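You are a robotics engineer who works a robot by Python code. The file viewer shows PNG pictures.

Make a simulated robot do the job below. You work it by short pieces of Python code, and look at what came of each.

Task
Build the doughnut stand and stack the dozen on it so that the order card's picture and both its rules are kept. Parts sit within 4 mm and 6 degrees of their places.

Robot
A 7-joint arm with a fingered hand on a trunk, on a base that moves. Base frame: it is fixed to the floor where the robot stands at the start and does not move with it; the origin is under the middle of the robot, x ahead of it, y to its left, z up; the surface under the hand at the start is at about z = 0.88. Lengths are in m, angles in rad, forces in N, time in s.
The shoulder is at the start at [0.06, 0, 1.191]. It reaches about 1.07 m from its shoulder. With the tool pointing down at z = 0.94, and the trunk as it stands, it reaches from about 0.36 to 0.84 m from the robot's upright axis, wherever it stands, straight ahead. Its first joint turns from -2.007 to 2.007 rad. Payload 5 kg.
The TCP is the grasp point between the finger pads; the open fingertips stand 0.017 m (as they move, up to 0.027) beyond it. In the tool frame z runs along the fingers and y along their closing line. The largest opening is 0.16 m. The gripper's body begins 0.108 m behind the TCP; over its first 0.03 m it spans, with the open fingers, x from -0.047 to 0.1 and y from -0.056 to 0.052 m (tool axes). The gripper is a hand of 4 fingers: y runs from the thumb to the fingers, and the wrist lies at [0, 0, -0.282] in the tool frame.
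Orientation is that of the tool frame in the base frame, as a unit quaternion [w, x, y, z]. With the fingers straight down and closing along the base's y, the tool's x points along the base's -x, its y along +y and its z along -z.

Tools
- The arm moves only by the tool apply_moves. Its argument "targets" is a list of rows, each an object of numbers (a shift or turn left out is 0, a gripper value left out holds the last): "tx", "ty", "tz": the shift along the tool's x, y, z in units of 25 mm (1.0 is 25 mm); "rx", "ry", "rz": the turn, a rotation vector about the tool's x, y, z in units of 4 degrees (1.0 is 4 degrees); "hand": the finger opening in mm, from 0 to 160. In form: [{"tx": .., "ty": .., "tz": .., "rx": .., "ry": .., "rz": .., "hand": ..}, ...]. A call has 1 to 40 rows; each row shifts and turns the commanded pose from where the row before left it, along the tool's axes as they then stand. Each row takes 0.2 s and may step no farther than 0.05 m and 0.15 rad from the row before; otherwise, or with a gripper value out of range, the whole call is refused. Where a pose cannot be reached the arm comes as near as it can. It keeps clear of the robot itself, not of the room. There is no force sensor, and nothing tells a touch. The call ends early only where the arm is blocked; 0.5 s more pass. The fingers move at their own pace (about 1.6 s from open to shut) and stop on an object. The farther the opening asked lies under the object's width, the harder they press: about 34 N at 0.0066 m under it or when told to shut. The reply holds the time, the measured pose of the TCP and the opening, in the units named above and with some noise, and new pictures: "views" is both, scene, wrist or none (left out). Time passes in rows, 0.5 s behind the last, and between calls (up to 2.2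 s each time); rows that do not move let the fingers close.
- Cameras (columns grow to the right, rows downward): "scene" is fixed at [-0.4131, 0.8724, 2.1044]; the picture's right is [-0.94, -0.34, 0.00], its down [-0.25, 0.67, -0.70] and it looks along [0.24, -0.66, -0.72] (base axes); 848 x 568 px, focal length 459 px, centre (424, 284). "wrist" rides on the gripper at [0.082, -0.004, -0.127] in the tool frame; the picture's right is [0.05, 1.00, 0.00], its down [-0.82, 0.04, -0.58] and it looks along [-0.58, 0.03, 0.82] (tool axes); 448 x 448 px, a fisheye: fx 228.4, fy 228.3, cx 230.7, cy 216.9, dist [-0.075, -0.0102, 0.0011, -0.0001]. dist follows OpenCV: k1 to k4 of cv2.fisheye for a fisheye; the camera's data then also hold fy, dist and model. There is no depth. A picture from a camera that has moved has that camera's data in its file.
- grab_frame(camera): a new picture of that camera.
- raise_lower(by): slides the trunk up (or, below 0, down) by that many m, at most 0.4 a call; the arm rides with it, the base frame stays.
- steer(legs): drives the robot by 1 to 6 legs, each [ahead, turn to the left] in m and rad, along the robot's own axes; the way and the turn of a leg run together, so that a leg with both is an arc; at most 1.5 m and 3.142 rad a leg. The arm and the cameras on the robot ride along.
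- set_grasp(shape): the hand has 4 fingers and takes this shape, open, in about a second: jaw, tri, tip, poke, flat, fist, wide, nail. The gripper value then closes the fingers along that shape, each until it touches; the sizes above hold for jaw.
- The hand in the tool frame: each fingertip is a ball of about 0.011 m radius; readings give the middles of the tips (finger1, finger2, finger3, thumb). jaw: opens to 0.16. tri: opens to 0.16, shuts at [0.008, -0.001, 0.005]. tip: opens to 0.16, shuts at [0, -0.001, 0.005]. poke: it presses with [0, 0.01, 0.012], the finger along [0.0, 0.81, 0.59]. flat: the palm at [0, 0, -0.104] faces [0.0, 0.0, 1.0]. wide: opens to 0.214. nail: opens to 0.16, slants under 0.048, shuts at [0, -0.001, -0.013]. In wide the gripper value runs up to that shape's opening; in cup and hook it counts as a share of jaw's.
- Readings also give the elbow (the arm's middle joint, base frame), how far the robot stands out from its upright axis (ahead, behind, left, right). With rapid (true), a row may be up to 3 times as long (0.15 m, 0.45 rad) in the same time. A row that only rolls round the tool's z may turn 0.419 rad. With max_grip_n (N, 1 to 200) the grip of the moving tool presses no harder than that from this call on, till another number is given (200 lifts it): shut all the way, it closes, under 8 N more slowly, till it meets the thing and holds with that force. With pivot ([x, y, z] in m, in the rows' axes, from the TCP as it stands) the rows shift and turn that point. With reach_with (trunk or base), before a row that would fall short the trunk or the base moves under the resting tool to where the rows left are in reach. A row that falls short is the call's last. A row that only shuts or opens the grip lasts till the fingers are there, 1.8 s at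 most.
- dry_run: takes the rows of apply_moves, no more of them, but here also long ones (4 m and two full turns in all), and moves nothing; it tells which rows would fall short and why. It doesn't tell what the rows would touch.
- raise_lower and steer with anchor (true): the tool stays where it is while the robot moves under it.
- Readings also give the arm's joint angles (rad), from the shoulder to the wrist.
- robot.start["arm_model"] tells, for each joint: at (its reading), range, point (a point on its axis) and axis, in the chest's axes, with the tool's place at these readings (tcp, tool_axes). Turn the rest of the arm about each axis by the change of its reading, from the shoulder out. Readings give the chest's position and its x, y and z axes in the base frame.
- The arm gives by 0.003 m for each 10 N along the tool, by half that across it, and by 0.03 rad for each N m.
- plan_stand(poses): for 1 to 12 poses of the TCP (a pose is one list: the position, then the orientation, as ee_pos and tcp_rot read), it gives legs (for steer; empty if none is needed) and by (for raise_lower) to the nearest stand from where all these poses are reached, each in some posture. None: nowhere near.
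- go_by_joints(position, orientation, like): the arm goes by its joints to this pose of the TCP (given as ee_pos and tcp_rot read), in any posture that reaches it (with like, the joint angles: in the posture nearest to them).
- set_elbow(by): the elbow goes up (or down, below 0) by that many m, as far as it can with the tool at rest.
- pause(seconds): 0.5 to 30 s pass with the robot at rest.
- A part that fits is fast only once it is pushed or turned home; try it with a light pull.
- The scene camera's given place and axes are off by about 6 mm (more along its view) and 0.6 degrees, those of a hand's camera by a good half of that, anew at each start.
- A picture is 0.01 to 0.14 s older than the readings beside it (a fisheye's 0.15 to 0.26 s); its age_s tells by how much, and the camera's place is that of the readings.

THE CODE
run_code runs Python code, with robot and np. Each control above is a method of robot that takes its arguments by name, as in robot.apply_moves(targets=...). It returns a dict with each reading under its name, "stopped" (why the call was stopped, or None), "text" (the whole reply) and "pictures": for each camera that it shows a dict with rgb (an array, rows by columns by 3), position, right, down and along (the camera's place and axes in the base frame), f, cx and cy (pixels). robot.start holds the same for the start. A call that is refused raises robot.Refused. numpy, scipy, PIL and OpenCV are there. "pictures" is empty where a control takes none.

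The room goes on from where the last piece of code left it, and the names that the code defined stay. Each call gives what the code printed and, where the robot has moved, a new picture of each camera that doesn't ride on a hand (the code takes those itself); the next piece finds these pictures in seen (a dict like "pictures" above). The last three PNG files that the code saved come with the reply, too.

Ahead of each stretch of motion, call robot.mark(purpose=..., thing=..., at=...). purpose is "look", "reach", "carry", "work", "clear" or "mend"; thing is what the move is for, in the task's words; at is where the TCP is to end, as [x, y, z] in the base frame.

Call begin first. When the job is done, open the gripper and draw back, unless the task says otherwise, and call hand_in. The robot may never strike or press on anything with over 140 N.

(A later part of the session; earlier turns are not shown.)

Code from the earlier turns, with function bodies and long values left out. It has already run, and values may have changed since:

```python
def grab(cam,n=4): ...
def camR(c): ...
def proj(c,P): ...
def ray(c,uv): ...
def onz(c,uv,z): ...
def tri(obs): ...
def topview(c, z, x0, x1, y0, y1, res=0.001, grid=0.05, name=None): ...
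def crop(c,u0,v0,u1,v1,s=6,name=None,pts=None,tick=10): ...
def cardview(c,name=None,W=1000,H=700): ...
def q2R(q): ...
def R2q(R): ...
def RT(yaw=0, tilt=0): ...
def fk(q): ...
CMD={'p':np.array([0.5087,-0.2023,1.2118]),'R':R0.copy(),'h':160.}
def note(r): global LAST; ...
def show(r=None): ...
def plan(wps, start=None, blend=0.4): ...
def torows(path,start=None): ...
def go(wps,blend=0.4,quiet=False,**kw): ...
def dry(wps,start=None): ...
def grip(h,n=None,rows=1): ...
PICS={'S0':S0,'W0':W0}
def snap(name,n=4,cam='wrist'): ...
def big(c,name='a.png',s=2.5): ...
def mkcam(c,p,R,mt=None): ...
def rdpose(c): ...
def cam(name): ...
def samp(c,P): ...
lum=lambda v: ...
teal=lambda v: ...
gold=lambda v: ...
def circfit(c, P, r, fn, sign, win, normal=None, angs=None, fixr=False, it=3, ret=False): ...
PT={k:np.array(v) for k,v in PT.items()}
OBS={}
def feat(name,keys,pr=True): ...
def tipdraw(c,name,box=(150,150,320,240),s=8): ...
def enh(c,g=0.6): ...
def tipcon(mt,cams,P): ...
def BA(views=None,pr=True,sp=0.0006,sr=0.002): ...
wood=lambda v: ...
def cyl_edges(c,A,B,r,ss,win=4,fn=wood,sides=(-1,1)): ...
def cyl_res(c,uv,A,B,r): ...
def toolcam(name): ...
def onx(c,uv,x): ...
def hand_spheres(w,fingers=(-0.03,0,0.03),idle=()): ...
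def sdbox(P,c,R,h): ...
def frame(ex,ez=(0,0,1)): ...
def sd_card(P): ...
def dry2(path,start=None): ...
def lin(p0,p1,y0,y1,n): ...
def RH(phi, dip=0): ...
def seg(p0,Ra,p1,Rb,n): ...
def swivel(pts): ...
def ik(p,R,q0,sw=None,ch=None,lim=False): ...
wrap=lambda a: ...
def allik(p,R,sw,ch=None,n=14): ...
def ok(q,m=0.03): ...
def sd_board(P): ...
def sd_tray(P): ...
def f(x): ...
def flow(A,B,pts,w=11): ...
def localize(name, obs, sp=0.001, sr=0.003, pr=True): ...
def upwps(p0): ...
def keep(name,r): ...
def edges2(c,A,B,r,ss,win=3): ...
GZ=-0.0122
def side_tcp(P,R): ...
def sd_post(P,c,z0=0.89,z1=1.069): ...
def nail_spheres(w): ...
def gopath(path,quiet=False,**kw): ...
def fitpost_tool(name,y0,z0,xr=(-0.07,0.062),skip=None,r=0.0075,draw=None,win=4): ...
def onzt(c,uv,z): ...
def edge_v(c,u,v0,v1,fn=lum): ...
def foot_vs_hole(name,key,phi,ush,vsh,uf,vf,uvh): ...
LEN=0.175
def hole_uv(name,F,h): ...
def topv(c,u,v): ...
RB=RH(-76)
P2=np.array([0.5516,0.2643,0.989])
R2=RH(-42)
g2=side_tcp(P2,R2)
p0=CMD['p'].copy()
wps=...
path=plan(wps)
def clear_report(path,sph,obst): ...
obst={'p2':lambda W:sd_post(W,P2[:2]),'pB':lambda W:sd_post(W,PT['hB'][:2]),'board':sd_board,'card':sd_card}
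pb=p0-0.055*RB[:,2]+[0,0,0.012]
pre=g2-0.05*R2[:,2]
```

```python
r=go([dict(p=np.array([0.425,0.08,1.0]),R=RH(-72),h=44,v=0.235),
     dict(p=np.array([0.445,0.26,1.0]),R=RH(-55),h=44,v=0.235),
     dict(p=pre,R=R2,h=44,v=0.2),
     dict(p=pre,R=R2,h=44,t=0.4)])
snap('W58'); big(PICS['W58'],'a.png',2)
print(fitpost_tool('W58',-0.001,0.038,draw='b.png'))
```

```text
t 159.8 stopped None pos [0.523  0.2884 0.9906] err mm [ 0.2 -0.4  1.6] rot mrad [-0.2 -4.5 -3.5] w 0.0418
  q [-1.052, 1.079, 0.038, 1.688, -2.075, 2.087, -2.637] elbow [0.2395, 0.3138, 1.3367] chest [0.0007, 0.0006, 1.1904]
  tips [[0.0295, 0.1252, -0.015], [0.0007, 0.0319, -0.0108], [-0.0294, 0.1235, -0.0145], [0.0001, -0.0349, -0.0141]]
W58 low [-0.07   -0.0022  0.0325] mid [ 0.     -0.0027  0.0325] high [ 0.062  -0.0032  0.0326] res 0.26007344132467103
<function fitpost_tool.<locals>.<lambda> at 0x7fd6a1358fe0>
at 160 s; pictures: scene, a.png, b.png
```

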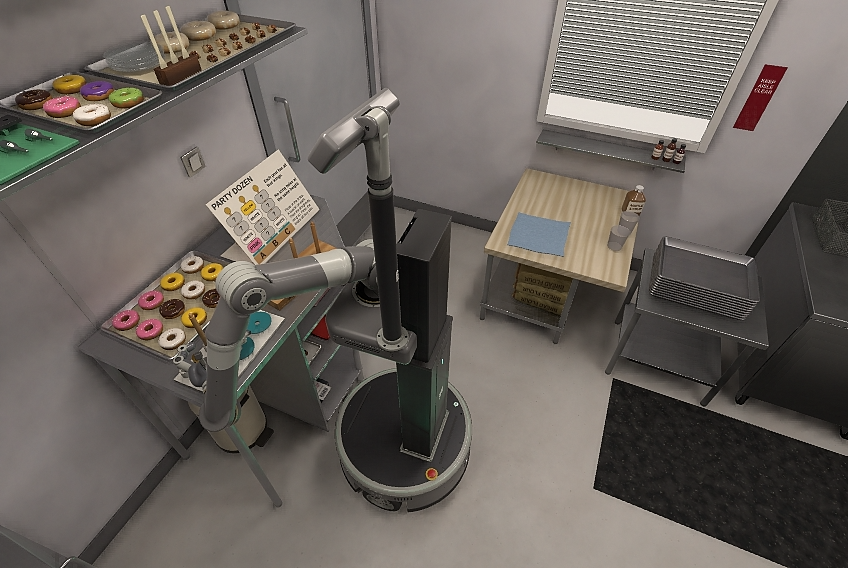

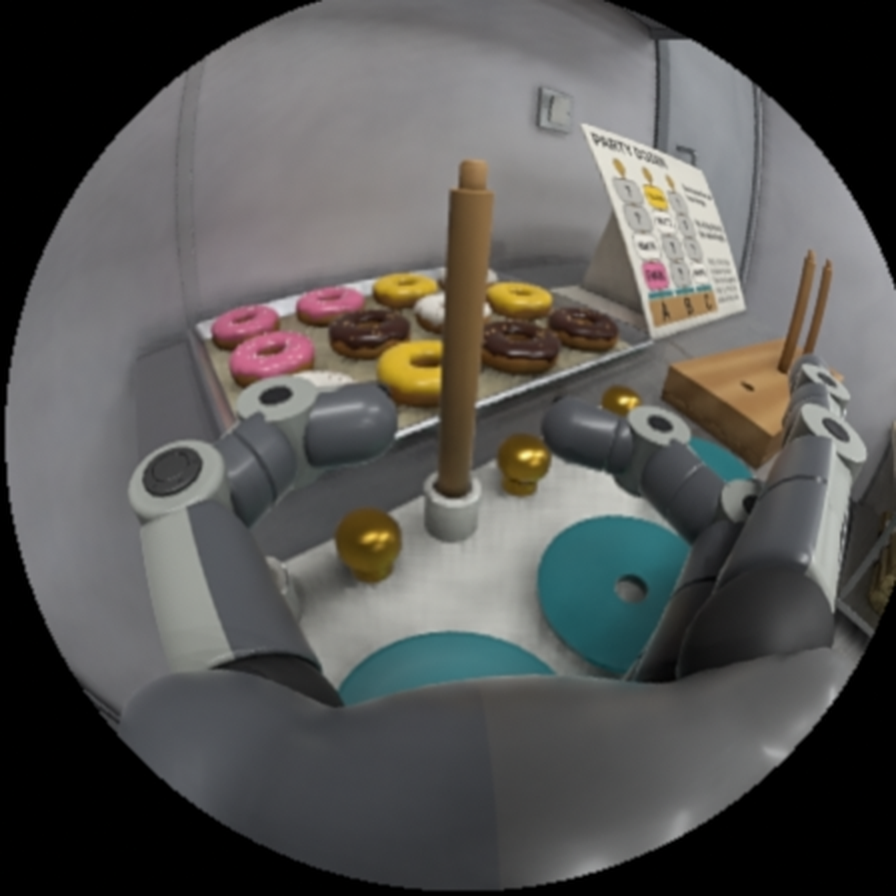

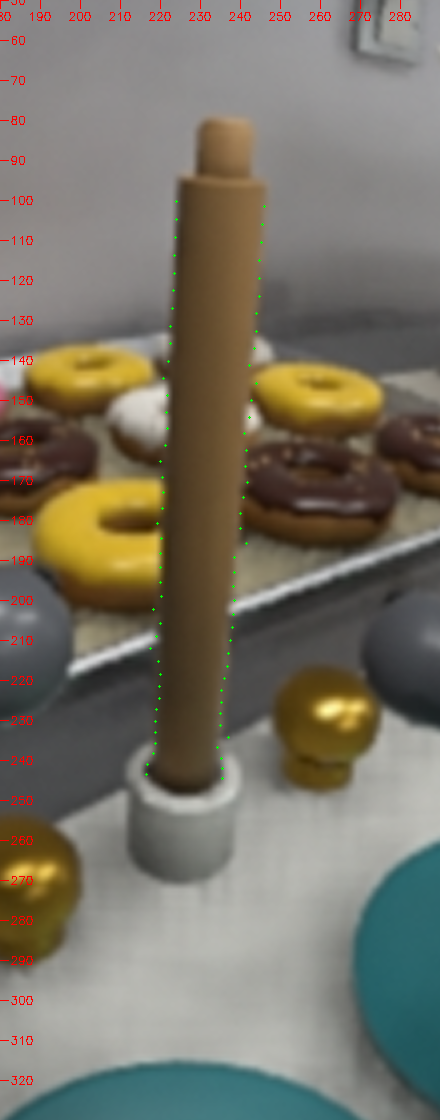

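```python
c=cam('W58')
print(proj(c,PT['t2']), proj(c,np.array([0.5516,0.2643,0.915])), proj(c,PT['k2']),proj(c,PT['k3']),proj(c,PT['k1']),proj(c,PT['s2']),proj(c,PT['hA']))
a=np.linspace(0,2*np.pi,24,endpoint=False)
pts=[proj(c,np.array([0.5516+0.0075*np.cos(t),0.2643+0.0075*np.sin(t),1.0543])) for t in a]+[proj(c,np.array([0.5516+0.0045*np.cos(t),0.2643+0.0045*np.sin(t),1.0664])) for t in a]
crop(c,215,70,260,110,s=16,name='a.png',pts=pts)
pts=[proj(c,np.array([0.5516+0.0125*np.cos(t),0.2643+0.0125*np.sin(t),z])) for t in a for z in (0.915,0.8875)]+[proj(c,PT['k2']),proj(c,PT['k3'])]
crop(c,160,205,290,300,s=7,name='b.png',pts=pts)
print([k for k in OBS.keys()] if isinstance(OBS,dict) else OBS[:5])
```

```text
[238.6248  82.692 ] [227.2367 247.7332] [262.1215 233.3059] [184.5352 274.3901] [311.1035 204.9519] [315.6269 295.9651] [374.0255 195.2072]
[('S0', 'hC'), ('S0', 'hB'), ('S0', 'hA'), ('S0', 's1'), ('S0', 's2'), ('S0', 's3'), ('S0', 'k1'), ('S0', 'k2'), ('S0', 'k3'), ('W1', 'hC'), ('W1', 'hB'), ('W1', 'hA'), ('W1', 's1'), ('W1', 's2'), ('W1', 's3'), ('W2', 'hC'), ('W2', 'hB'), ('W2', 'hA'), ('W2', 's1'), ('W2', 's2'), ('W2', 's3'), ('W2', 'k1'), ('W2', 'k2'), ('W3', 'hB'), ('W3', 'hA'), ('W3', 's1'), ('W3', 's2'), ('W3', 's3'), ('W3', 'k1'), ('W3', 'k2'), ('W3', 'k3'), ('W1', 't1'), ('W2', 't1'), ('W3', 't1'), ('W1', 't2'), ('W3', 't2'), ('W4', 'hA'), ('W4', 'hB'), ('W4', 's1'), ('W4', 's2'), ('W4', 's3'), ('W4', 'k1'), ('W4', 'k2'), ('W4', 'k3'), ('W4', 't1'), ('W4', 't2'), ('W4', 't3'), ('W2', 't3'), ('W7', 'hA'), ('W7', 'hB'), ('W7', 'hC'), ('W8', 'k1'), ('W8', 'hC'), ('W8', 'cb'), ('W1', 'cb'), ('W7', 'cb'), ('W4', 'cb'), ('W2', 'cb'), ('W8', 'cm'), ('W2', 'cm'), ('W3', 'cm'), ('W4', 'cm'), ('W7', 'cm'), ('W32', 'hC'), ('W32', 'hA'), ('W32', 'k1'), ('W32', 't2'),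 ('W32', 't3'), ('W32', 's1'), ('W32', 's2'), ('W32', 's3'), ('W36', 't3'), ('W36', 't2'), ('W36', 'k3'), ('W36', 'k1'), ('W36', 's3')]
at 160 s; pictures: a.png, b.png
```

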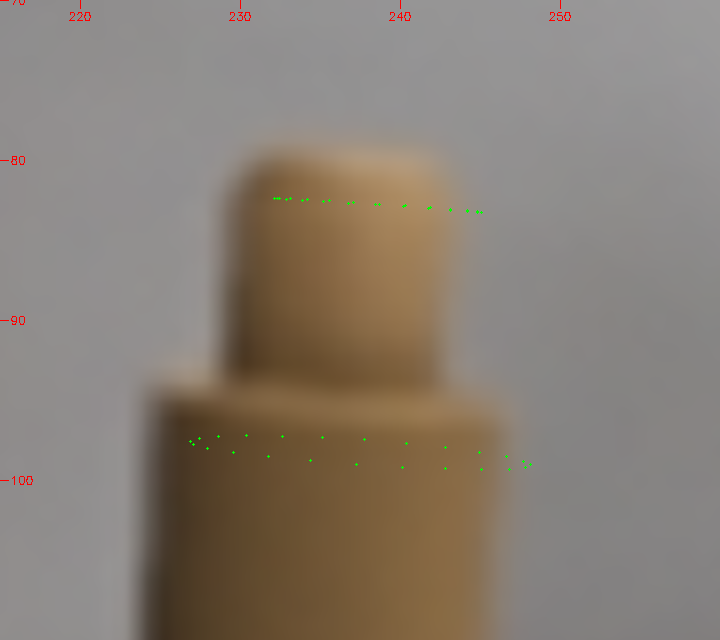

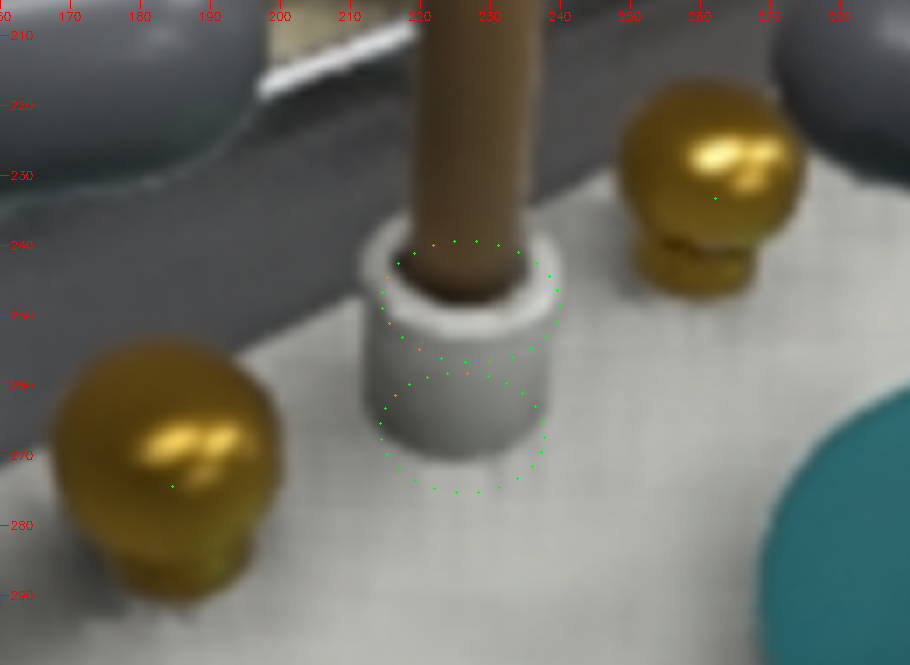

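```python
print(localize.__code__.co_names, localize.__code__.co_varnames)
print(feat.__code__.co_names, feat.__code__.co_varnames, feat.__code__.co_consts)
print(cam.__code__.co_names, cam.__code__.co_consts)
o=feat('W58',['k1','k2','k3','s2'])
print(o)
crop(c,290,180,400,230,s=8,name='a.png',pts=[proj(c,PT['hA']),proj(c,PT['k1'])])
print(PICS['W58']['read'], PICS['W58']['cmd'])
```

```text
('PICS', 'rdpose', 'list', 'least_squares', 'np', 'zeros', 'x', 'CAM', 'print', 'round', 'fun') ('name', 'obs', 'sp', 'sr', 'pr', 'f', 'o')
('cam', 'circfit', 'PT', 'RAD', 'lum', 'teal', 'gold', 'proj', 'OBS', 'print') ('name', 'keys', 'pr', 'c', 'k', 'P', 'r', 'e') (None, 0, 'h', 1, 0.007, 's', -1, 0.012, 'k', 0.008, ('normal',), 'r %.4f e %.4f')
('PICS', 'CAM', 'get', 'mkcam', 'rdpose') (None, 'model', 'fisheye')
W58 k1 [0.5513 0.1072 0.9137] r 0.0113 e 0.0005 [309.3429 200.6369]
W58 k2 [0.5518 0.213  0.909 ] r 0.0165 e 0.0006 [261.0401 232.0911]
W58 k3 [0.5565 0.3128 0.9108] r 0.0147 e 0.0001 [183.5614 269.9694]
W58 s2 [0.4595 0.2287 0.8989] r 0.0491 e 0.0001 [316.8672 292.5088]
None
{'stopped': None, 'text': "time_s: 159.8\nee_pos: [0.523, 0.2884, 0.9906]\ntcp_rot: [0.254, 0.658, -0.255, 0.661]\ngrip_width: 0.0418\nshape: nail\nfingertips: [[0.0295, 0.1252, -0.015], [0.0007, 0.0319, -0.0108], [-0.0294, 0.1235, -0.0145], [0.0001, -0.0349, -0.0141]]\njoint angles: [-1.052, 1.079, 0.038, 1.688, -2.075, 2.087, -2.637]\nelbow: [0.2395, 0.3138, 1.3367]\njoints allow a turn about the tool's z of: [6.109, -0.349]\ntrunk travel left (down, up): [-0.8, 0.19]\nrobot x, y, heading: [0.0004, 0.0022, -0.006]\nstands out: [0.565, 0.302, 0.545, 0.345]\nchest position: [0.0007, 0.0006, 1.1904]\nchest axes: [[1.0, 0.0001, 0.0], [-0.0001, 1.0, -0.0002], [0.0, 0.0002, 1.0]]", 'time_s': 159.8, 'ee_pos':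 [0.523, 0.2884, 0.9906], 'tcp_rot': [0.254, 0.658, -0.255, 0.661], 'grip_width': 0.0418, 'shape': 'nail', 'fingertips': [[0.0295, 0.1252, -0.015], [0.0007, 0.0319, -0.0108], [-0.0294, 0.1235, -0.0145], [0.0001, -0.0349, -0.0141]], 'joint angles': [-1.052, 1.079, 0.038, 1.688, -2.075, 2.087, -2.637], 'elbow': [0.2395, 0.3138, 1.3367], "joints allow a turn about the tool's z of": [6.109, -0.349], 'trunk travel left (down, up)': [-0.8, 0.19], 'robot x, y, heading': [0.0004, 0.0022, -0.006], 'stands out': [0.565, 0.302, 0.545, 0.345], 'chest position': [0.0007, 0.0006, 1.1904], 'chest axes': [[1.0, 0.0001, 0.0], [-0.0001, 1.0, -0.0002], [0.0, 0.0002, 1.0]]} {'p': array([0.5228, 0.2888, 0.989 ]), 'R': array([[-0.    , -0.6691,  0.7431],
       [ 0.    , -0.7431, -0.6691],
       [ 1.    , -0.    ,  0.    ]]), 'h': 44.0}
at 160 s; pictures: a.png
```

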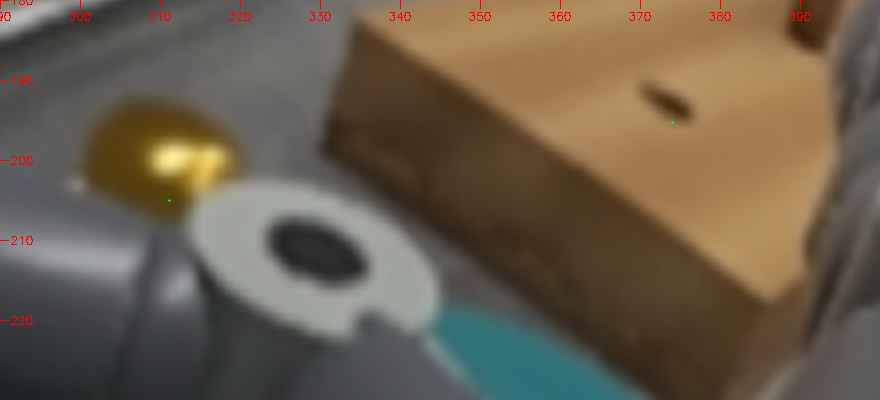

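```python
for k in ['k1','k2','k3','s2']: OBS.pop(('W58',k),None)
ob={'k2':(261.3,229.3),'k3':(183.8,270.0),'hA':(373.2,192.8),'s2':(315.3,294.3),'t2':(236.2,79.4),'k1':(310.2,201.0)}
localize('W58',ob,sp=0.002,sr=0.01)
c=cam('W58'); ct=toolcam('W58')
def world2tool(name,P):
    c=cam(name); ct=toolcam(name)
    A=np.array([c['right'],c['down'],c['along']]); B=np.array([ct['right'],ct['down'],ct['along']])
    return np.array(ct['position'])+B.T@(A@(np.array(P)-np.array(c['position'])))
for z in (0.9,0.989,1.066): print(world2tool('W58',[0.5516,0.2643,z]))
```

```text
W58 pose d [-2.7  0.7 -2.4  6.3  1.9 -1. ] res [-0.1  0.3 -0.2  0.4  0.3 -0.5 -0.4 -2.3  0.3 -0.1  0.1  0.7]
[-0.0882 -0.0022  0.04  ]
[ 0.0008 -0.0027  0.0398]
[ 0.0778 -0.0032  0.0397]
at 160 s; pictures: none, as the robot has not moved
```

```python
g2b=CMD['p']+R2@np.array([0,-0.0017,0.050])
go([dict(p=g2b,R=R2,h=34,v=0.09),dict(p=g2b,R=R2,h=30,t=0.4)])
snap('W59'); big(PICS['W59'],'a.png',2)
f=fitpost_tool('W59',-0.001,-0.012,draw='b.png',skip=(-0.03,0.022))
```

```text
t 161.5 stopped None pos [0.5616 0.2565 0.9882] err mm [ 0.5 -0.2 -0.8] rot mrad [ 0.3 -3.1 -0.4] w 0.0302
  q [-0.965, 1.073, 0.03, 1.712, -2.121, 2.023, -2.592] elbow [0.2638, 0.297, 1.3409] chest [-0.0005, -0.0006, 1.1931]
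  tips [[0.0299, 0.1247, -0.014], [0.0002, 0.0249, -0.0123], [-0.0294, 0.1235, -0.0145], [0.0004, -0.0277, -0.0143]]
W59 low [-0.07    0.0003 -0.0077] mid [ 0.     -0.0003 -0.0138] high [ 0.062  -0.0008 -0.0192] res 0.2771120470041659
at 162 s; pictures: scene, a.png, b.png
```

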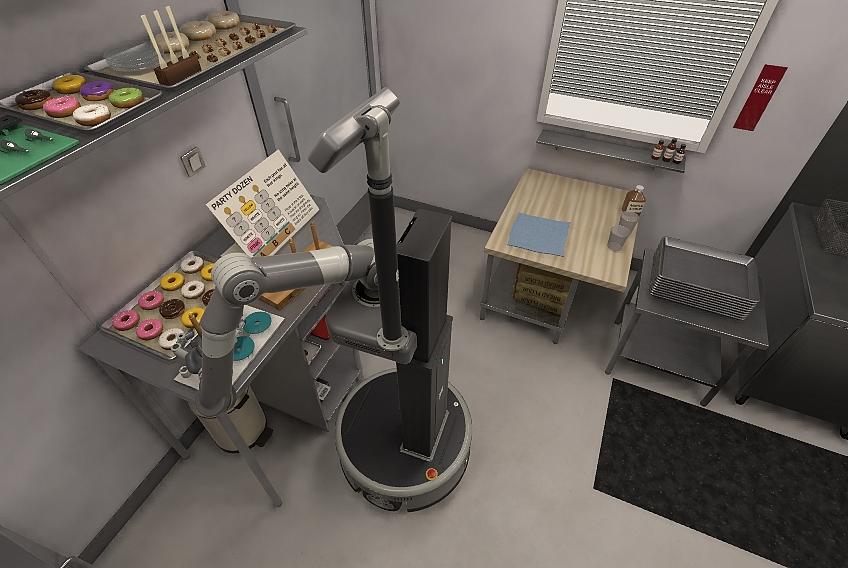

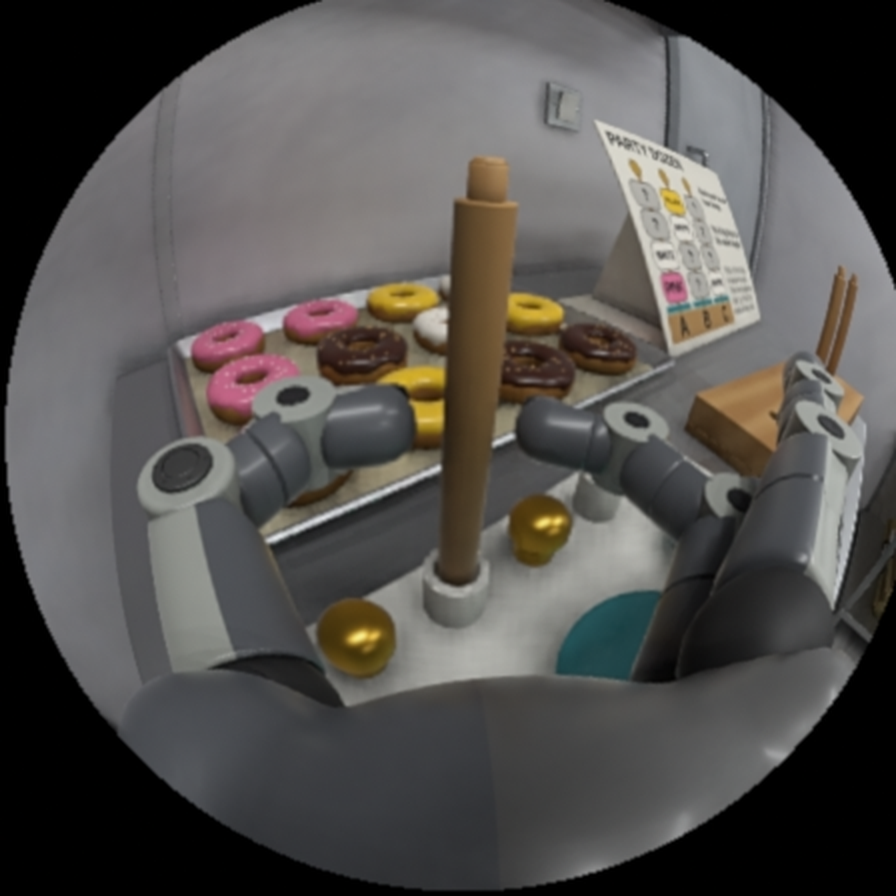

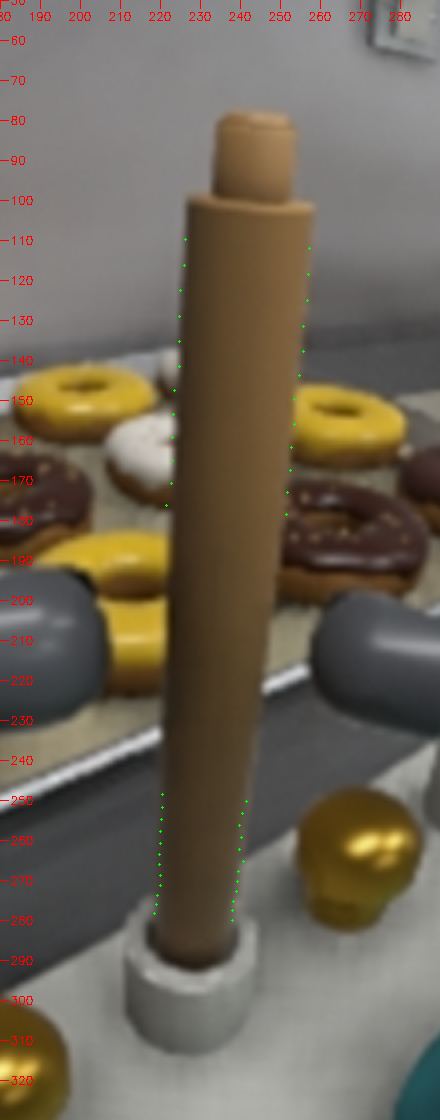

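```python
for n in ['W57','W56','W55','W54','W53']:
    try: fitpost_tool(n,-0.001,-0.012,skip=(-0.03,0.022),xr=(-0.065,0.07))
    except Exception as e: print(n,e)
c=cam('W59')
print({k:np.round(proj(c,PT[k]),1) for k in ['k2','k3','t2']})
crop(c,150,240,290,345,s=7,name='a.png',pts=[proj(c,PT['k2']),proj(c,PT['k3'])]+[proj(c,np.array([0.5516+0.0125*np.cos(t),0.2643+0.0125*np.sin(t),z])) for t in a for z in (0.915,0.8875)])
```

```text
W57 low [-0.065  -0.0003 -0.0134] mid [ 0.     -0.0011 -0.013 ] high [ 0.07   -0.0019 -0.0126] res 0.1253825399836241
W56 low [-0.065  -0.0003 -0.0134] mid [ 0.    -0.001 -0.013] high [ 0.07   -0.0019 -0.0126] res 0.11059951901368625
W55 low [-0.065  -0.0005 -0.0124] mid [ 0.     -0.0008 -0.0129] high [ 0.07   -0.0012 -0.0134] res 0.10814950466412784
W54 low [-0.065  -0.0007 -0.0115] mid [ 0.     -0.0008 -0.0127] high [ 0.07  -0.001 -0.014] res 0.1182091739195976
W53 low [-0.065  -0.0006 -0.0112] mid [ 0.     -0.0008 -0.0125] high [ 0.07  -0.001 -0.014] res 0.11138176680313638
{'k2': array([269.9, 264.3]), 'k3': array([178.8, 319.7]), 't2': array([246.7,  79.5])}
at 162 s; pictures: a.png
```

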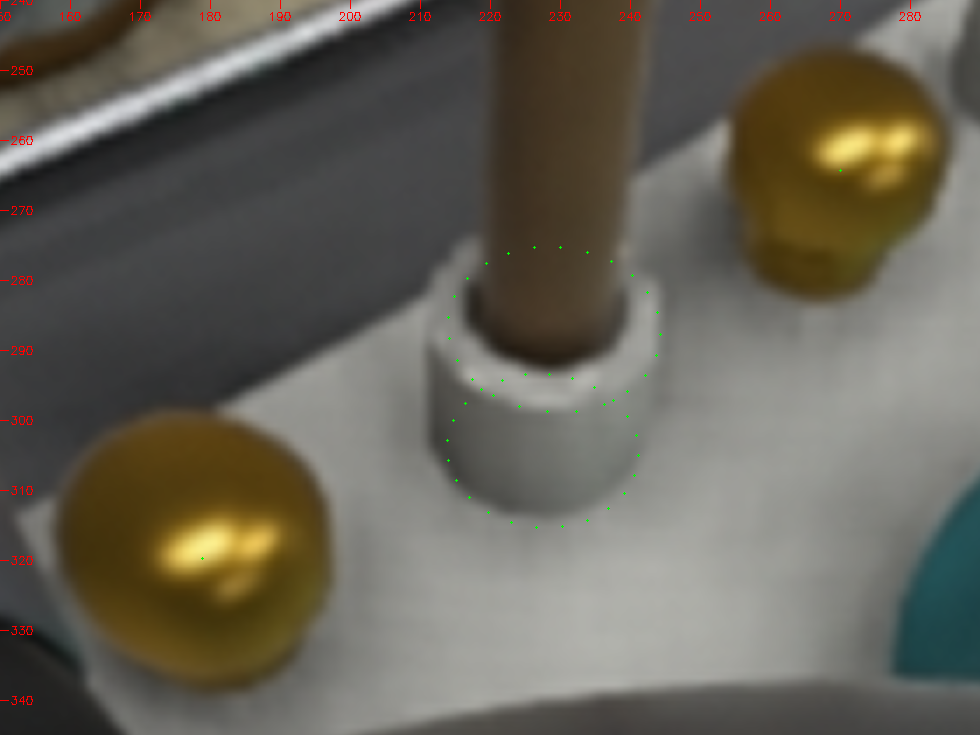

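```python
grip(0,5,rows=5)
snap('W60'); 
f=fitpost_tool('W60',-0.001,-0.012,skip=(-0.03,0.022),xr=(-0.065,0.065),draw='b.png')
big(PICS['W60'],'a.png',2)
```

```text
t 163.6 stopped None pos [0.5615 0.2565 0.9882] err mm [ 0.4 -0.2 -0.8] rot mrad [ 1.6 -3.7 -1.7] w 0.0115
  q [-0.965, 1.073, 0.03, 1.712, -2.121, 2.023, -2.592] elbow [0.2638, 0.297, 1.3409] chest [-0.0004, -0.0006, 1.1931]
  tips [[0.0306, 0.1042, 0.001], [0.0001, 0.0139, -0.0123], [-0.0301, 0.1034, 0.0], [-0.0003, -0.0213, -0.0138]]
W60 low [-0.065  -0.0005 -0.0109] mid [ 0.     -0.0018 -0.0143] high [ 0.065  -0.0031 -0.0177] res 0.22154091765560224
at 164 s; pictures: scene, b.png, a.png
```

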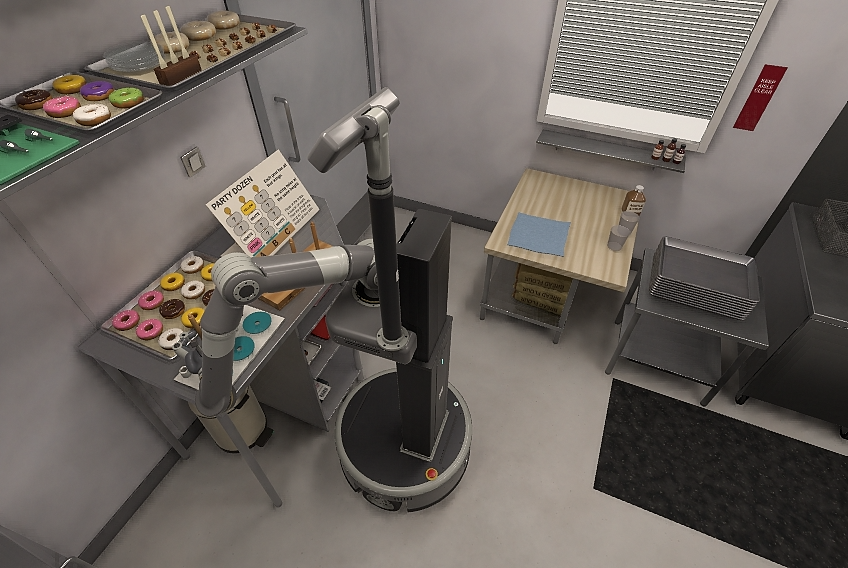

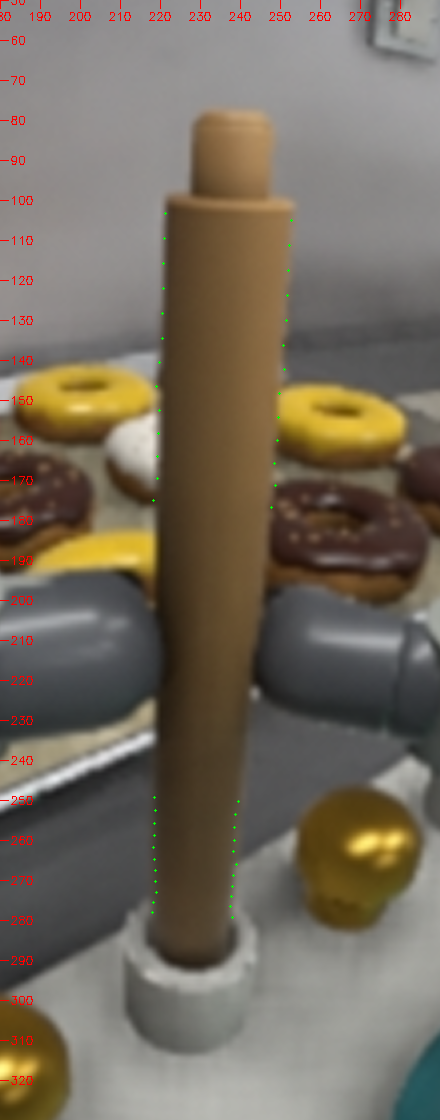

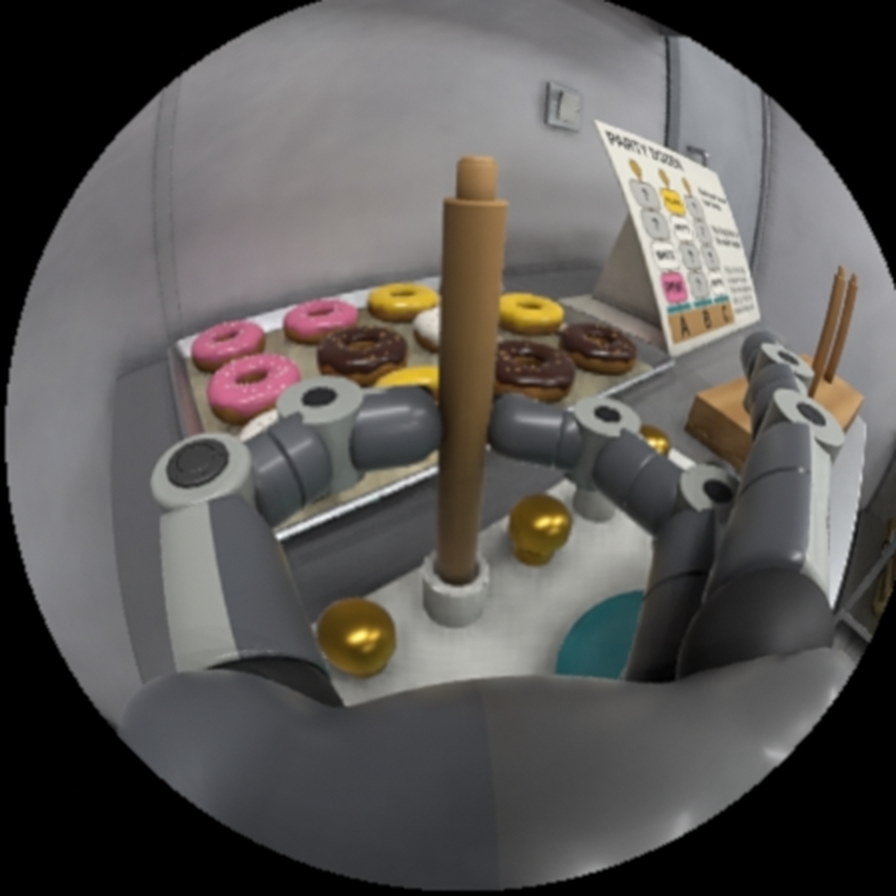

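```python
RA=RH(-72)
hA=PT['hA']
ovA=side_tcp(np.array([hA[0],hA[1],0.9152+0.009+0.0972]),RA)
robot.mark(purpose='carry',thing='last post to hole A',at=[float(ovA[0]),float(ovA[1]),0.989])
go([dict(p=CMD['p']+[0,0,0.015],R=R2,h=0,v=0.04),dict(p=CMD['p']+[0,0,0.015],R=R2,h=0,t=0.2)])
snap('W61'); 
f=fitpost_tool('W61',-0.001,-0.012,skip=(-0.03,0.022),xr=(-0.065,0.065),draw='b.png')
```

```text
t 164.8 stopped None pos [0.5616 0.258  1.0033] err mm [ 0.5  1.3 -0.7] rot mrad [ 0.3 -3.1 -0.4] w 0.0115
  q [-0.972, 1.037, 0.024, 1.733, -2.114, 2.019, -2.606] elbow [0.2577, 0.2921, 1.3563] chest [-0.0004, -0.0005, 1.1931]
  tips [[0.03, 0.1014, 0.0007], [0.0001, 0.0139, -0.0123], [-0.0302, 0.1007, 0.0012], [-0.0003, -0.0213, -0.0138]]
W61 low [-0.065  -0.001  -0.0032] mid [ 0.     -0.0019 -0.0114] high [ 0.065  -0.0029 -0.0196] res 0.20227478926053485
at 165 s; pictures: scene, b.png
```

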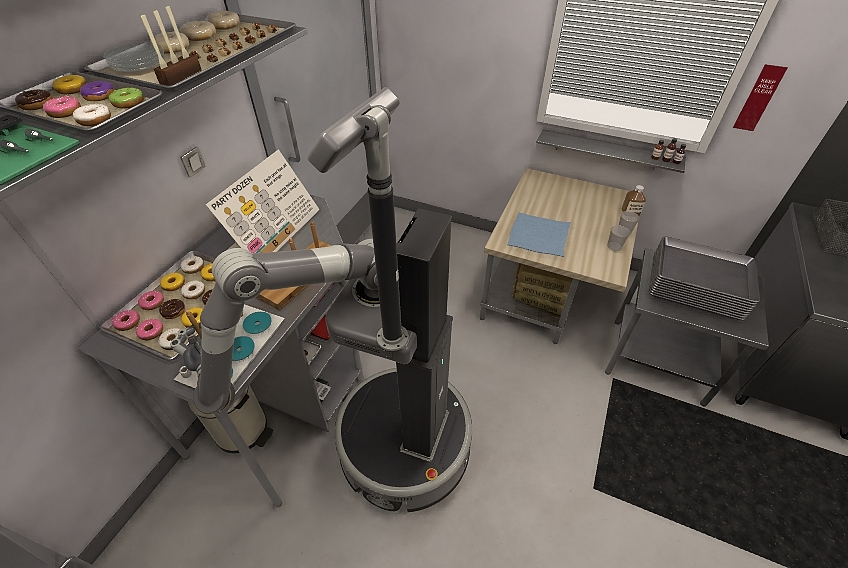

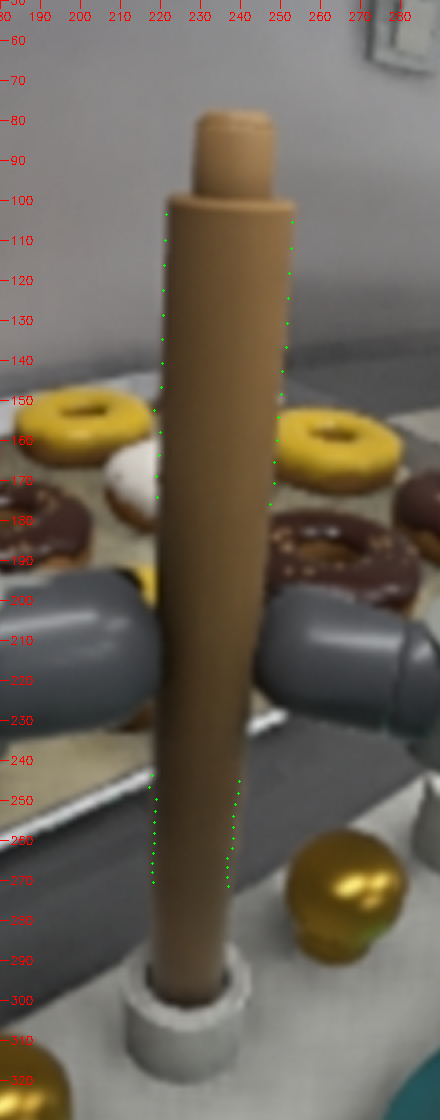

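```python
pc=CMD['p'].copy()
wps=[dict(p=np.array([pc[0],pc[1],1.03]),R=R2,h=0,v=0.07),
     dict(p=np.array([pc[0]-0.005,pc[1]-0.01,1.047]),R=R2,h=0,v=0.10),
     dict(p=np.array([0.492,0.0,1.047]),R=RA,h=0,v=0.17),
     dict(p=ovA+[0,0,0.016],R=RA,h=0,v=0.09),
     dict(p=ovA,R=RA,h=0,v=0.05),dict(p=ovA,R=RA,h=0,t=0.4)]
path=plan(wps)
obst={'pB':lambda W:sd_post(W,PT['hB'][:2]),'board':sd_board,'card':sd_card}
clear_report(path[-8:],nail_spheres,obst)
go(wps)
snap('W62'); big(PICS['W62'],'a.png',2)
f=fitpost_tool('W62',-0.001,-0.012,skip=(-0.03,0.022),xr=(-0.085,0.065),draw='b.png')
```

```text
0 [ 0.491 -0.006  1.045] 0 {'pB': 114, 'board': 93, 'card': 208}
1 [ 0.487 -0.024  1.042] 0 {'pB': 96, 'board': 89, 'card': 199}
2 [ 0.483 -0.039  1.038] 0 {'pB': 81, 'board': 83, 'card': 193}
3 [ 0.482 -0.046  1.031] 0 {'pB': 74, 'board': 76, 'card': 187}
4 [ 0.481 -0.046  1.024] 0 {'pB': 73, 'board': 70, 'card': 184}
5 [ 0.481 -0.046  1.021] 0 {'pB': 73, 'board': 67, 'card': 183}
6 [ 0.481 -0.046  1.021] 0 {'pB': 73, 'board': 67, 'card': 183}
7 [ 0.481 -0.046  1.021] 0 {'pB': 73, 'board': 67, 'card': 183}
t 168.7 stopped None pos [ 0.4819 -0.0471  1.0209] err mm [ 0.4 -0.9 -0.5] rot mrad [ 2.3 -1.7 -1. ] w 0.0115
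  q [-0.576, 0.876, 0.01, 2.164, -1.943, 1.955, -2.302] elbow [0.3282, 0.1749, 1.4077] chest [0.0008, -0.0004, 1.192]
  tips [[0.03, 0.1014, 0.0007], [0.0001, 0.0139, -0.0123], [-0.0302, 0.1007, 0.0012], [-0.0003, -0.0213, -0.0138]]
W62 low [-0.085  -0.0007 -0.013 ] mid [ 0.     -0.002  -0.0151] high [ 0.065  -0.0029 -0.0166] res 0.15238552922989745
at 169 s; pictures: scene, a.png, b.png
```

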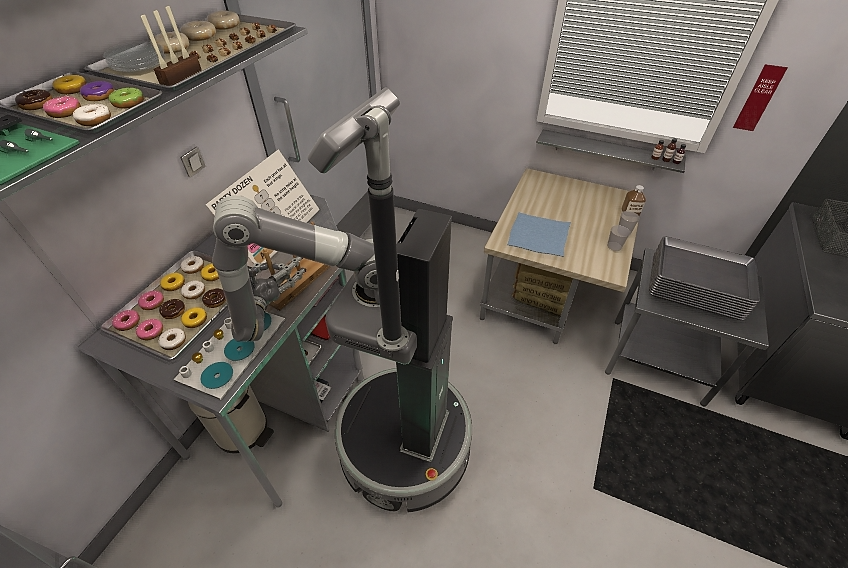

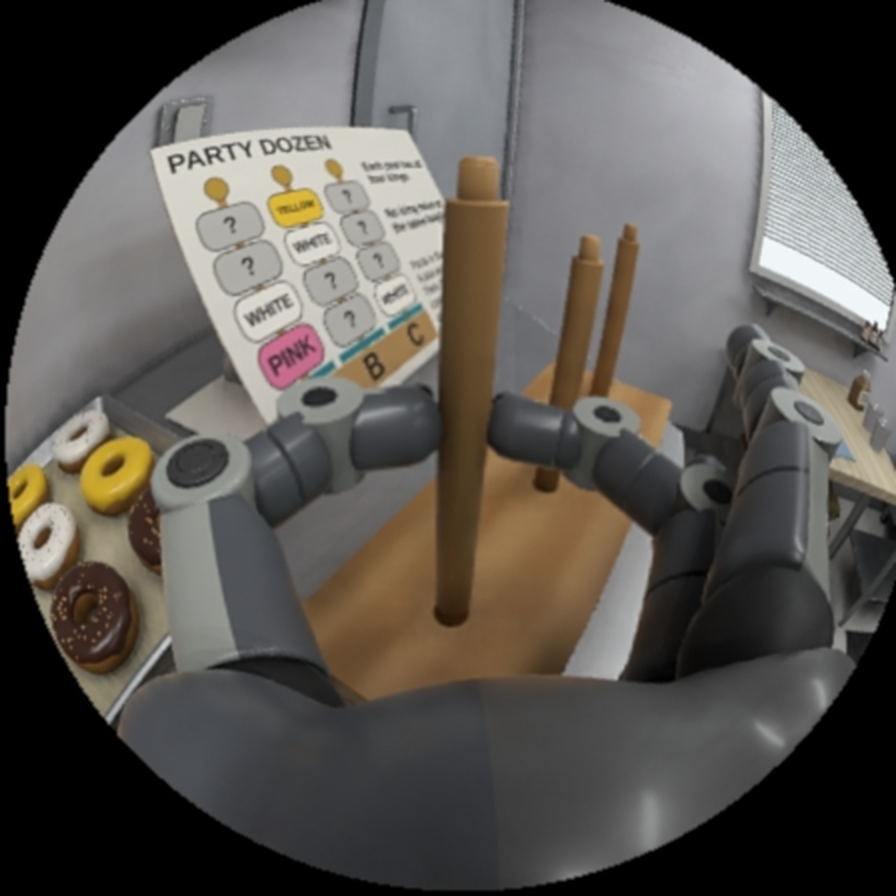

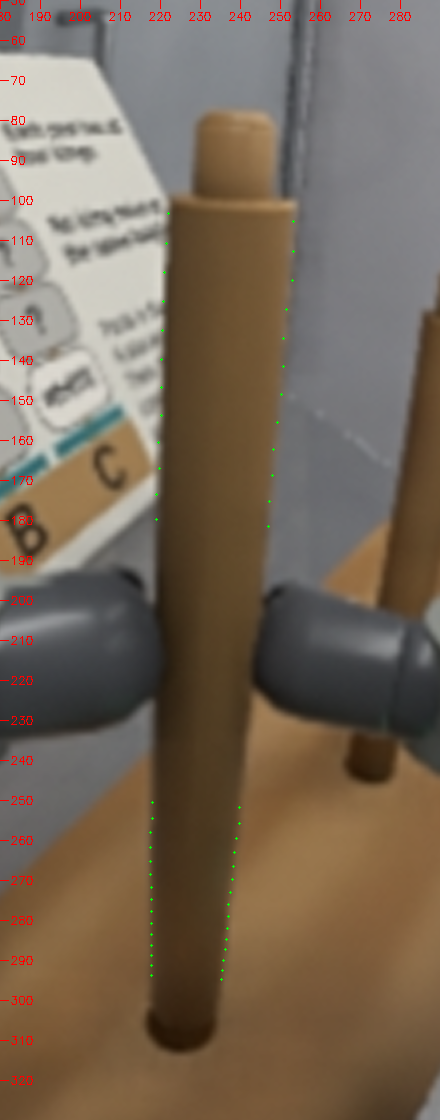

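```python
snap('W62',n=8)
c=cam('W62')
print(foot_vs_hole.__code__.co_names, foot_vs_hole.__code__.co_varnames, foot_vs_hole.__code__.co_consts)
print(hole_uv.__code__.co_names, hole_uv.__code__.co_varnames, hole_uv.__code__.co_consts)
c2=dict(c); im=c['rgb'].astype(float); c2['rgb']=np.clip((im/255.)**0.7*255*1.35,0,255).astype(np.uint8)
crop(c2,208,285,244,321,s=24,name='a.png',tick=2)
crop(c,218,72,258,108,s=20,name='b.png',tick=2)
print(proj(c,PT['hA']))
```

```text
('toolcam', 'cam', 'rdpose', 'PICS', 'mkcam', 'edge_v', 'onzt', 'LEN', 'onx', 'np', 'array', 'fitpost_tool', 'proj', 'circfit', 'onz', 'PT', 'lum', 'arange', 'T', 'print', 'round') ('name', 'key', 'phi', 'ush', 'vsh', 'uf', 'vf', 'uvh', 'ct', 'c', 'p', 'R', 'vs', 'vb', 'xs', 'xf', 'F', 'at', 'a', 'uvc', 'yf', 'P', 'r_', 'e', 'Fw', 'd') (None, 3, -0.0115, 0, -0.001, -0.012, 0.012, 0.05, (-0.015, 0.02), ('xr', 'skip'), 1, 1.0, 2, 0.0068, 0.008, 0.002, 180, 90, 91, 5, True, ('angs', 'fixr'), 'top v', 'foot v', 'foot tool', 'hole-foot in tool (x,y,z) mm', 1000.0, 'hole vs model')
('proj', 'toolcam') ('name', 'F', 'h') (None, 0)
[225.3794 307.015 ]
at 169 s; pictures: a.png, b.png
```

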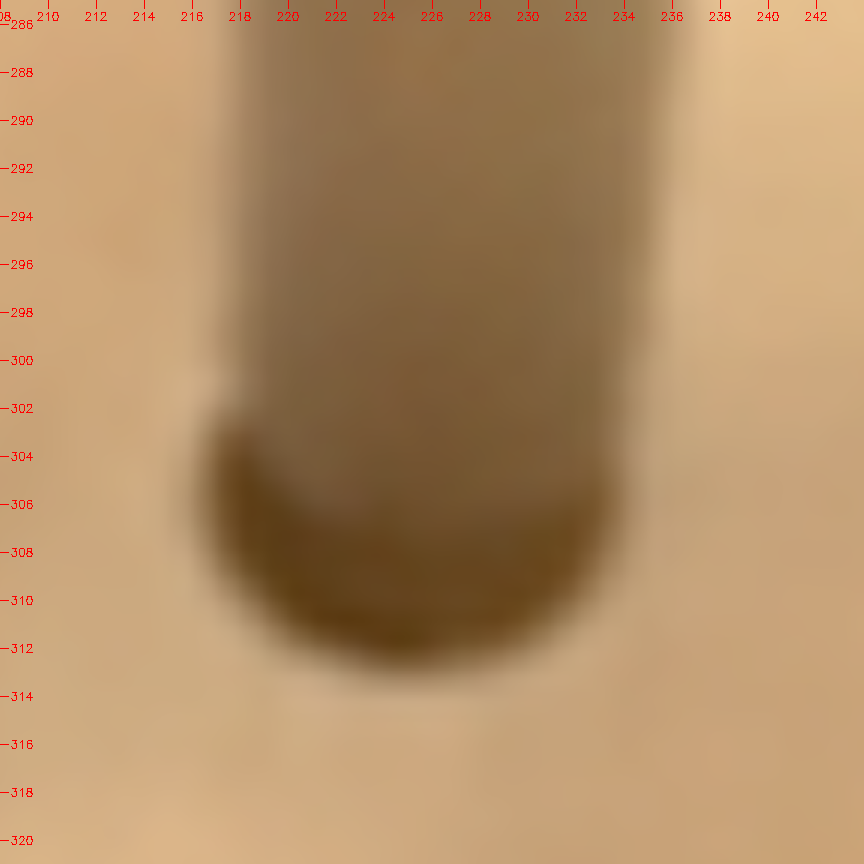

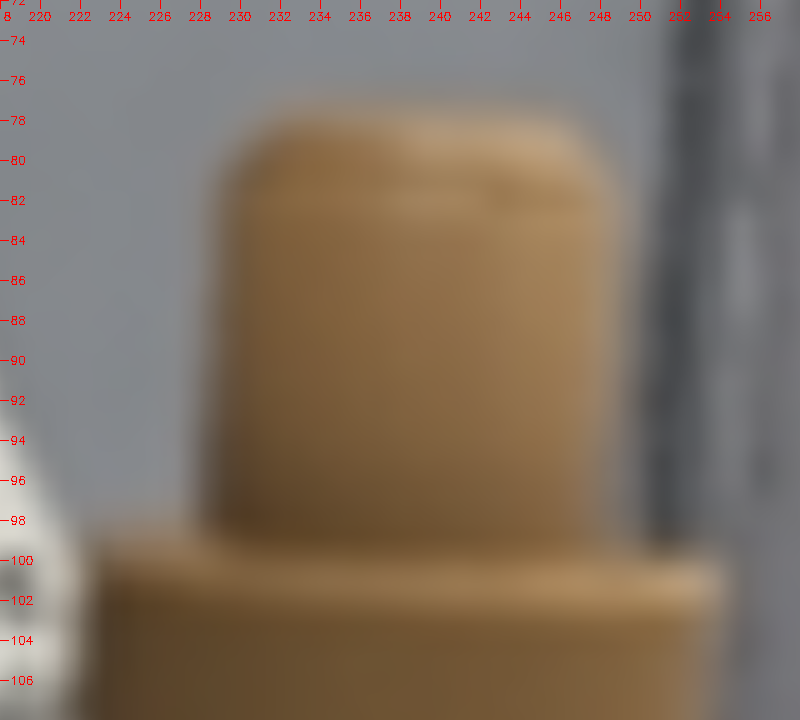

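```python
d=foot_vs_hole('W62','hA',-72,239,77.5,225.7,306.6,(225,305.5)); print(d)
print(LEN)
im=PICS['W62']['rgb'].astype(float)
print(np.round(im[300:316,225:227].mean(1),1))
```

```text
W62 low [-0.0844 -0.0007 -0.0131] mid [ 0.     -0.002  -0.0146] high [ 0.05   -0.0027 -0.0155] res 0.11166744098978844
top v 78.35 foot v 306.88 foot tool [-0.0964 -0.0005 -0.012 ] hole-foot in tool (x,y,z) mm [-9.5 -0.4  0.1] hole vs model [ 0.6 -1.   0. ] 4.5376417150223836e-05
(array([-0.0095, -0.0004,  0.0001]), array([-0.0964, -0.0005, -0.012 ]))
0.175
[[ 58.5  38.   19. ]
 [ 58.   37.5  18.5]
 [ 56.5  36.   18. ]
 [ 55.5  35.5  17. ]
 [ 54.   34.   16. ]
 [ 52.5  33.   15. ]
 [ 50.5  31.5  13.5]
 [ 48.   29.5  11.5]
 [ 44.5  26.5   8.5]
 [ 43.5  25.5   7.5]
 [ 44.5  25.5   8. ]
 [ 41.5  24.    6. ]
 [ 47.   28.    9. ]
 [ 77.5  55.5  33. ]
 [113.5  88.   61.5]
 [121.5  94.   64.5]]
at 169 s; pictures: none, as the robot has not moved
```

```python
p1=CMD['p']+RA@np.array([-0.0065,-0.0003,0.0001])
go([dict(p=p1,R=RA,h=0,v=0.03),dict(p=p1,R=RA,h=0,t=0.2)])
snap('W63',n=8); c=cam('W63')
c2=dict(c); im=c['rgb'].astype(float); c2['rgb']=np.clip((im/255.)**0.7*255*1.35,0,255).astype(np.uint8)
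crop(c2,208,285,244,321,s=24,name='a.png',tick=2)
d=foot_vs_hole('W63','hA',-72,239,77.5,225.7,306.6,(225,301.5)); print(d)
```

```text
t 169.8 stopped None pos [ 0.4829 -0.0456  1.015 ] err mm [1.1 0.6 0.1] rot mrad [ 5.4 -2.2 -1.8] w 0.0115
  q [-0.574, 0.894, 0.01, 2.155, -1.941, 1.953, -2.292] elbow [0.3343, 0.1748, 1.4032] chest [0.0008, -0.0005, 1.192]
  tips [[0.03, 0.1014, 0.0007], [0.0001, 0.0139, -0.0123], [-0.0302, 0.1007, 0.0012], [-0.0003, -0.0213, -0.0138]]
W63 low [-0.0844 -0.0007 -0.0135] mid [ 0.    -0.002 -0.015] high [ 0.05   -0.0028 -0.0158] res 0.11294933196244723
top v 78.4 foot v 308.96 foot tool [-0.0964 -0.0005 -0.0142] hole-foot in tool (x,y,z) mm [-3.7 -0.1  2.9] hole vs model [1.5 0.2 0. ] 0.00014750793543664466
(array([-0.0037, -0.0001,  0.0029]), array([-0.0964, -0.0005, -0.0142]))
at 170 s; pictures: scene, a.png
```

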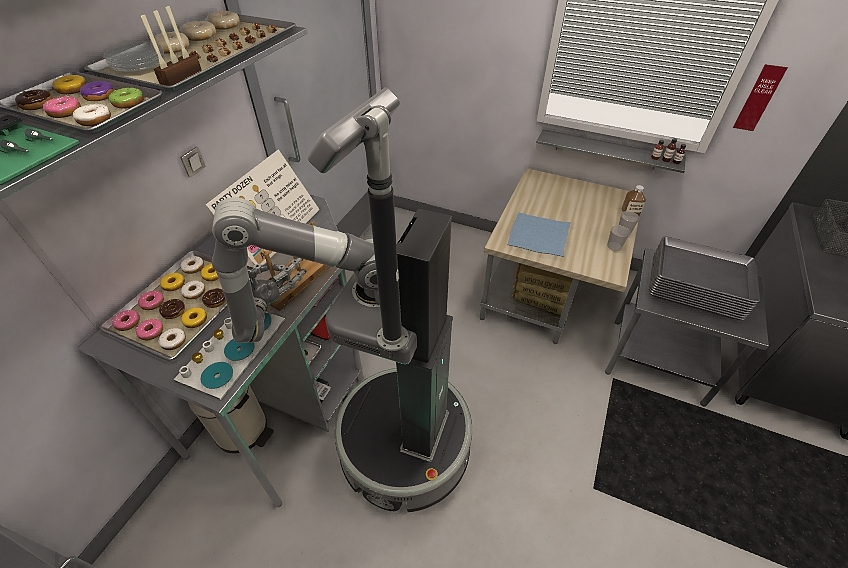

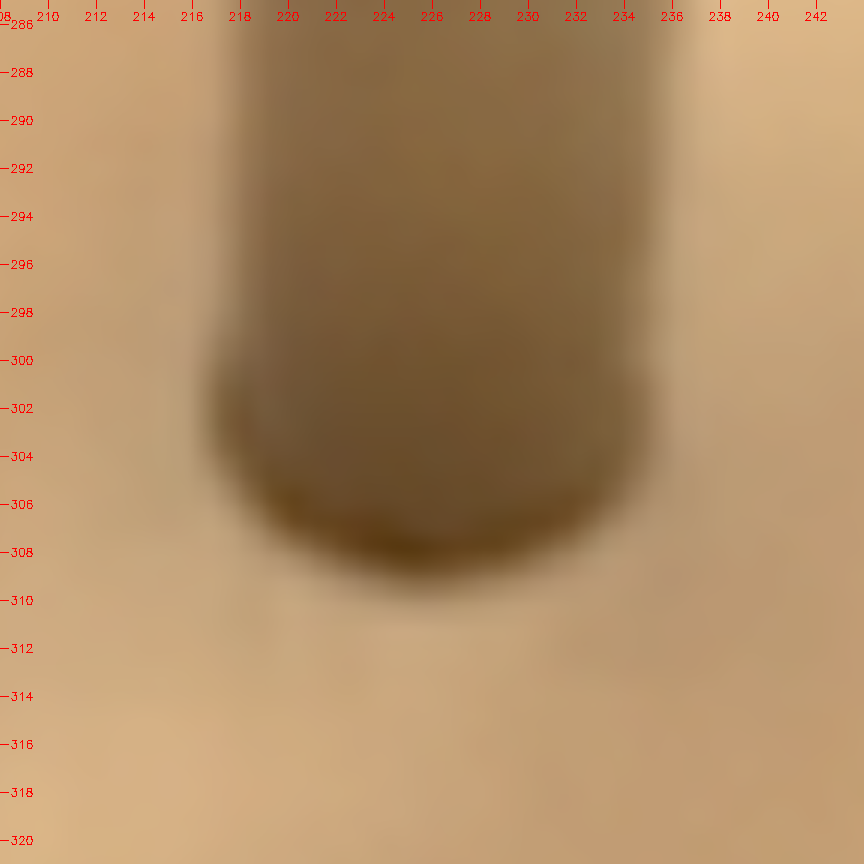

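```python
p2=CMD['p']+RA@np.array([-0.0068,-0.0001,0.0005])
go([dict(p=p2,R=RA,h=0,v=0.015),dict(p=p2,R=RA,h=0,t=0.2)])
snap('W64',n=8); c=cam('W64')
c2=dict(c); im=c['rgb'].astype(float); c2['rgb']=np.clip((im/255.)**0.7*255*1.35,0,255).astype(np.uint8)
crop(c2,208,285,244,321,s=24,name='a.png',tick=2)
print(topv(PICS['W63'],239,77.5),topv(PICS['W64'],239,77.5))
f=fitpost_tool('W64',-0.001,-0.012,skip=(-0.03,0.022),xr=(-0.08,0.065))
```

```text
t 171.1 stopped None pos [ 0.4831 -0.0462  1.007 ] err mm [ 1.1  0.4 -1.1] rot mrad [ 3.1 -0.5 -1.8] w 0.0115
  q [-0.572, 0.911, 0.01, 2.147, -1.941, 1.95, -2.283] elbow [0.3371, 0.1791, 1.3973] chest [0.0008, -0.0005, 1.192]
  tips [[0.03, 0.1014, 0.0007], [0.0001, 0.0139, -0.0123], [-0.0302, 0.1007, 0.0012], [-0.0003, -0.0213, -0.0138]]
78.4979175796669 78.35759167467663
W64 low [-0.08   -0.0007 -0.0145] mid [ 0.     -0.002  -0.0151] high [ 0.065  -0.003  -0.0156] res 0.11015782066347693
at 171 s; pictures: scene, a.png
```

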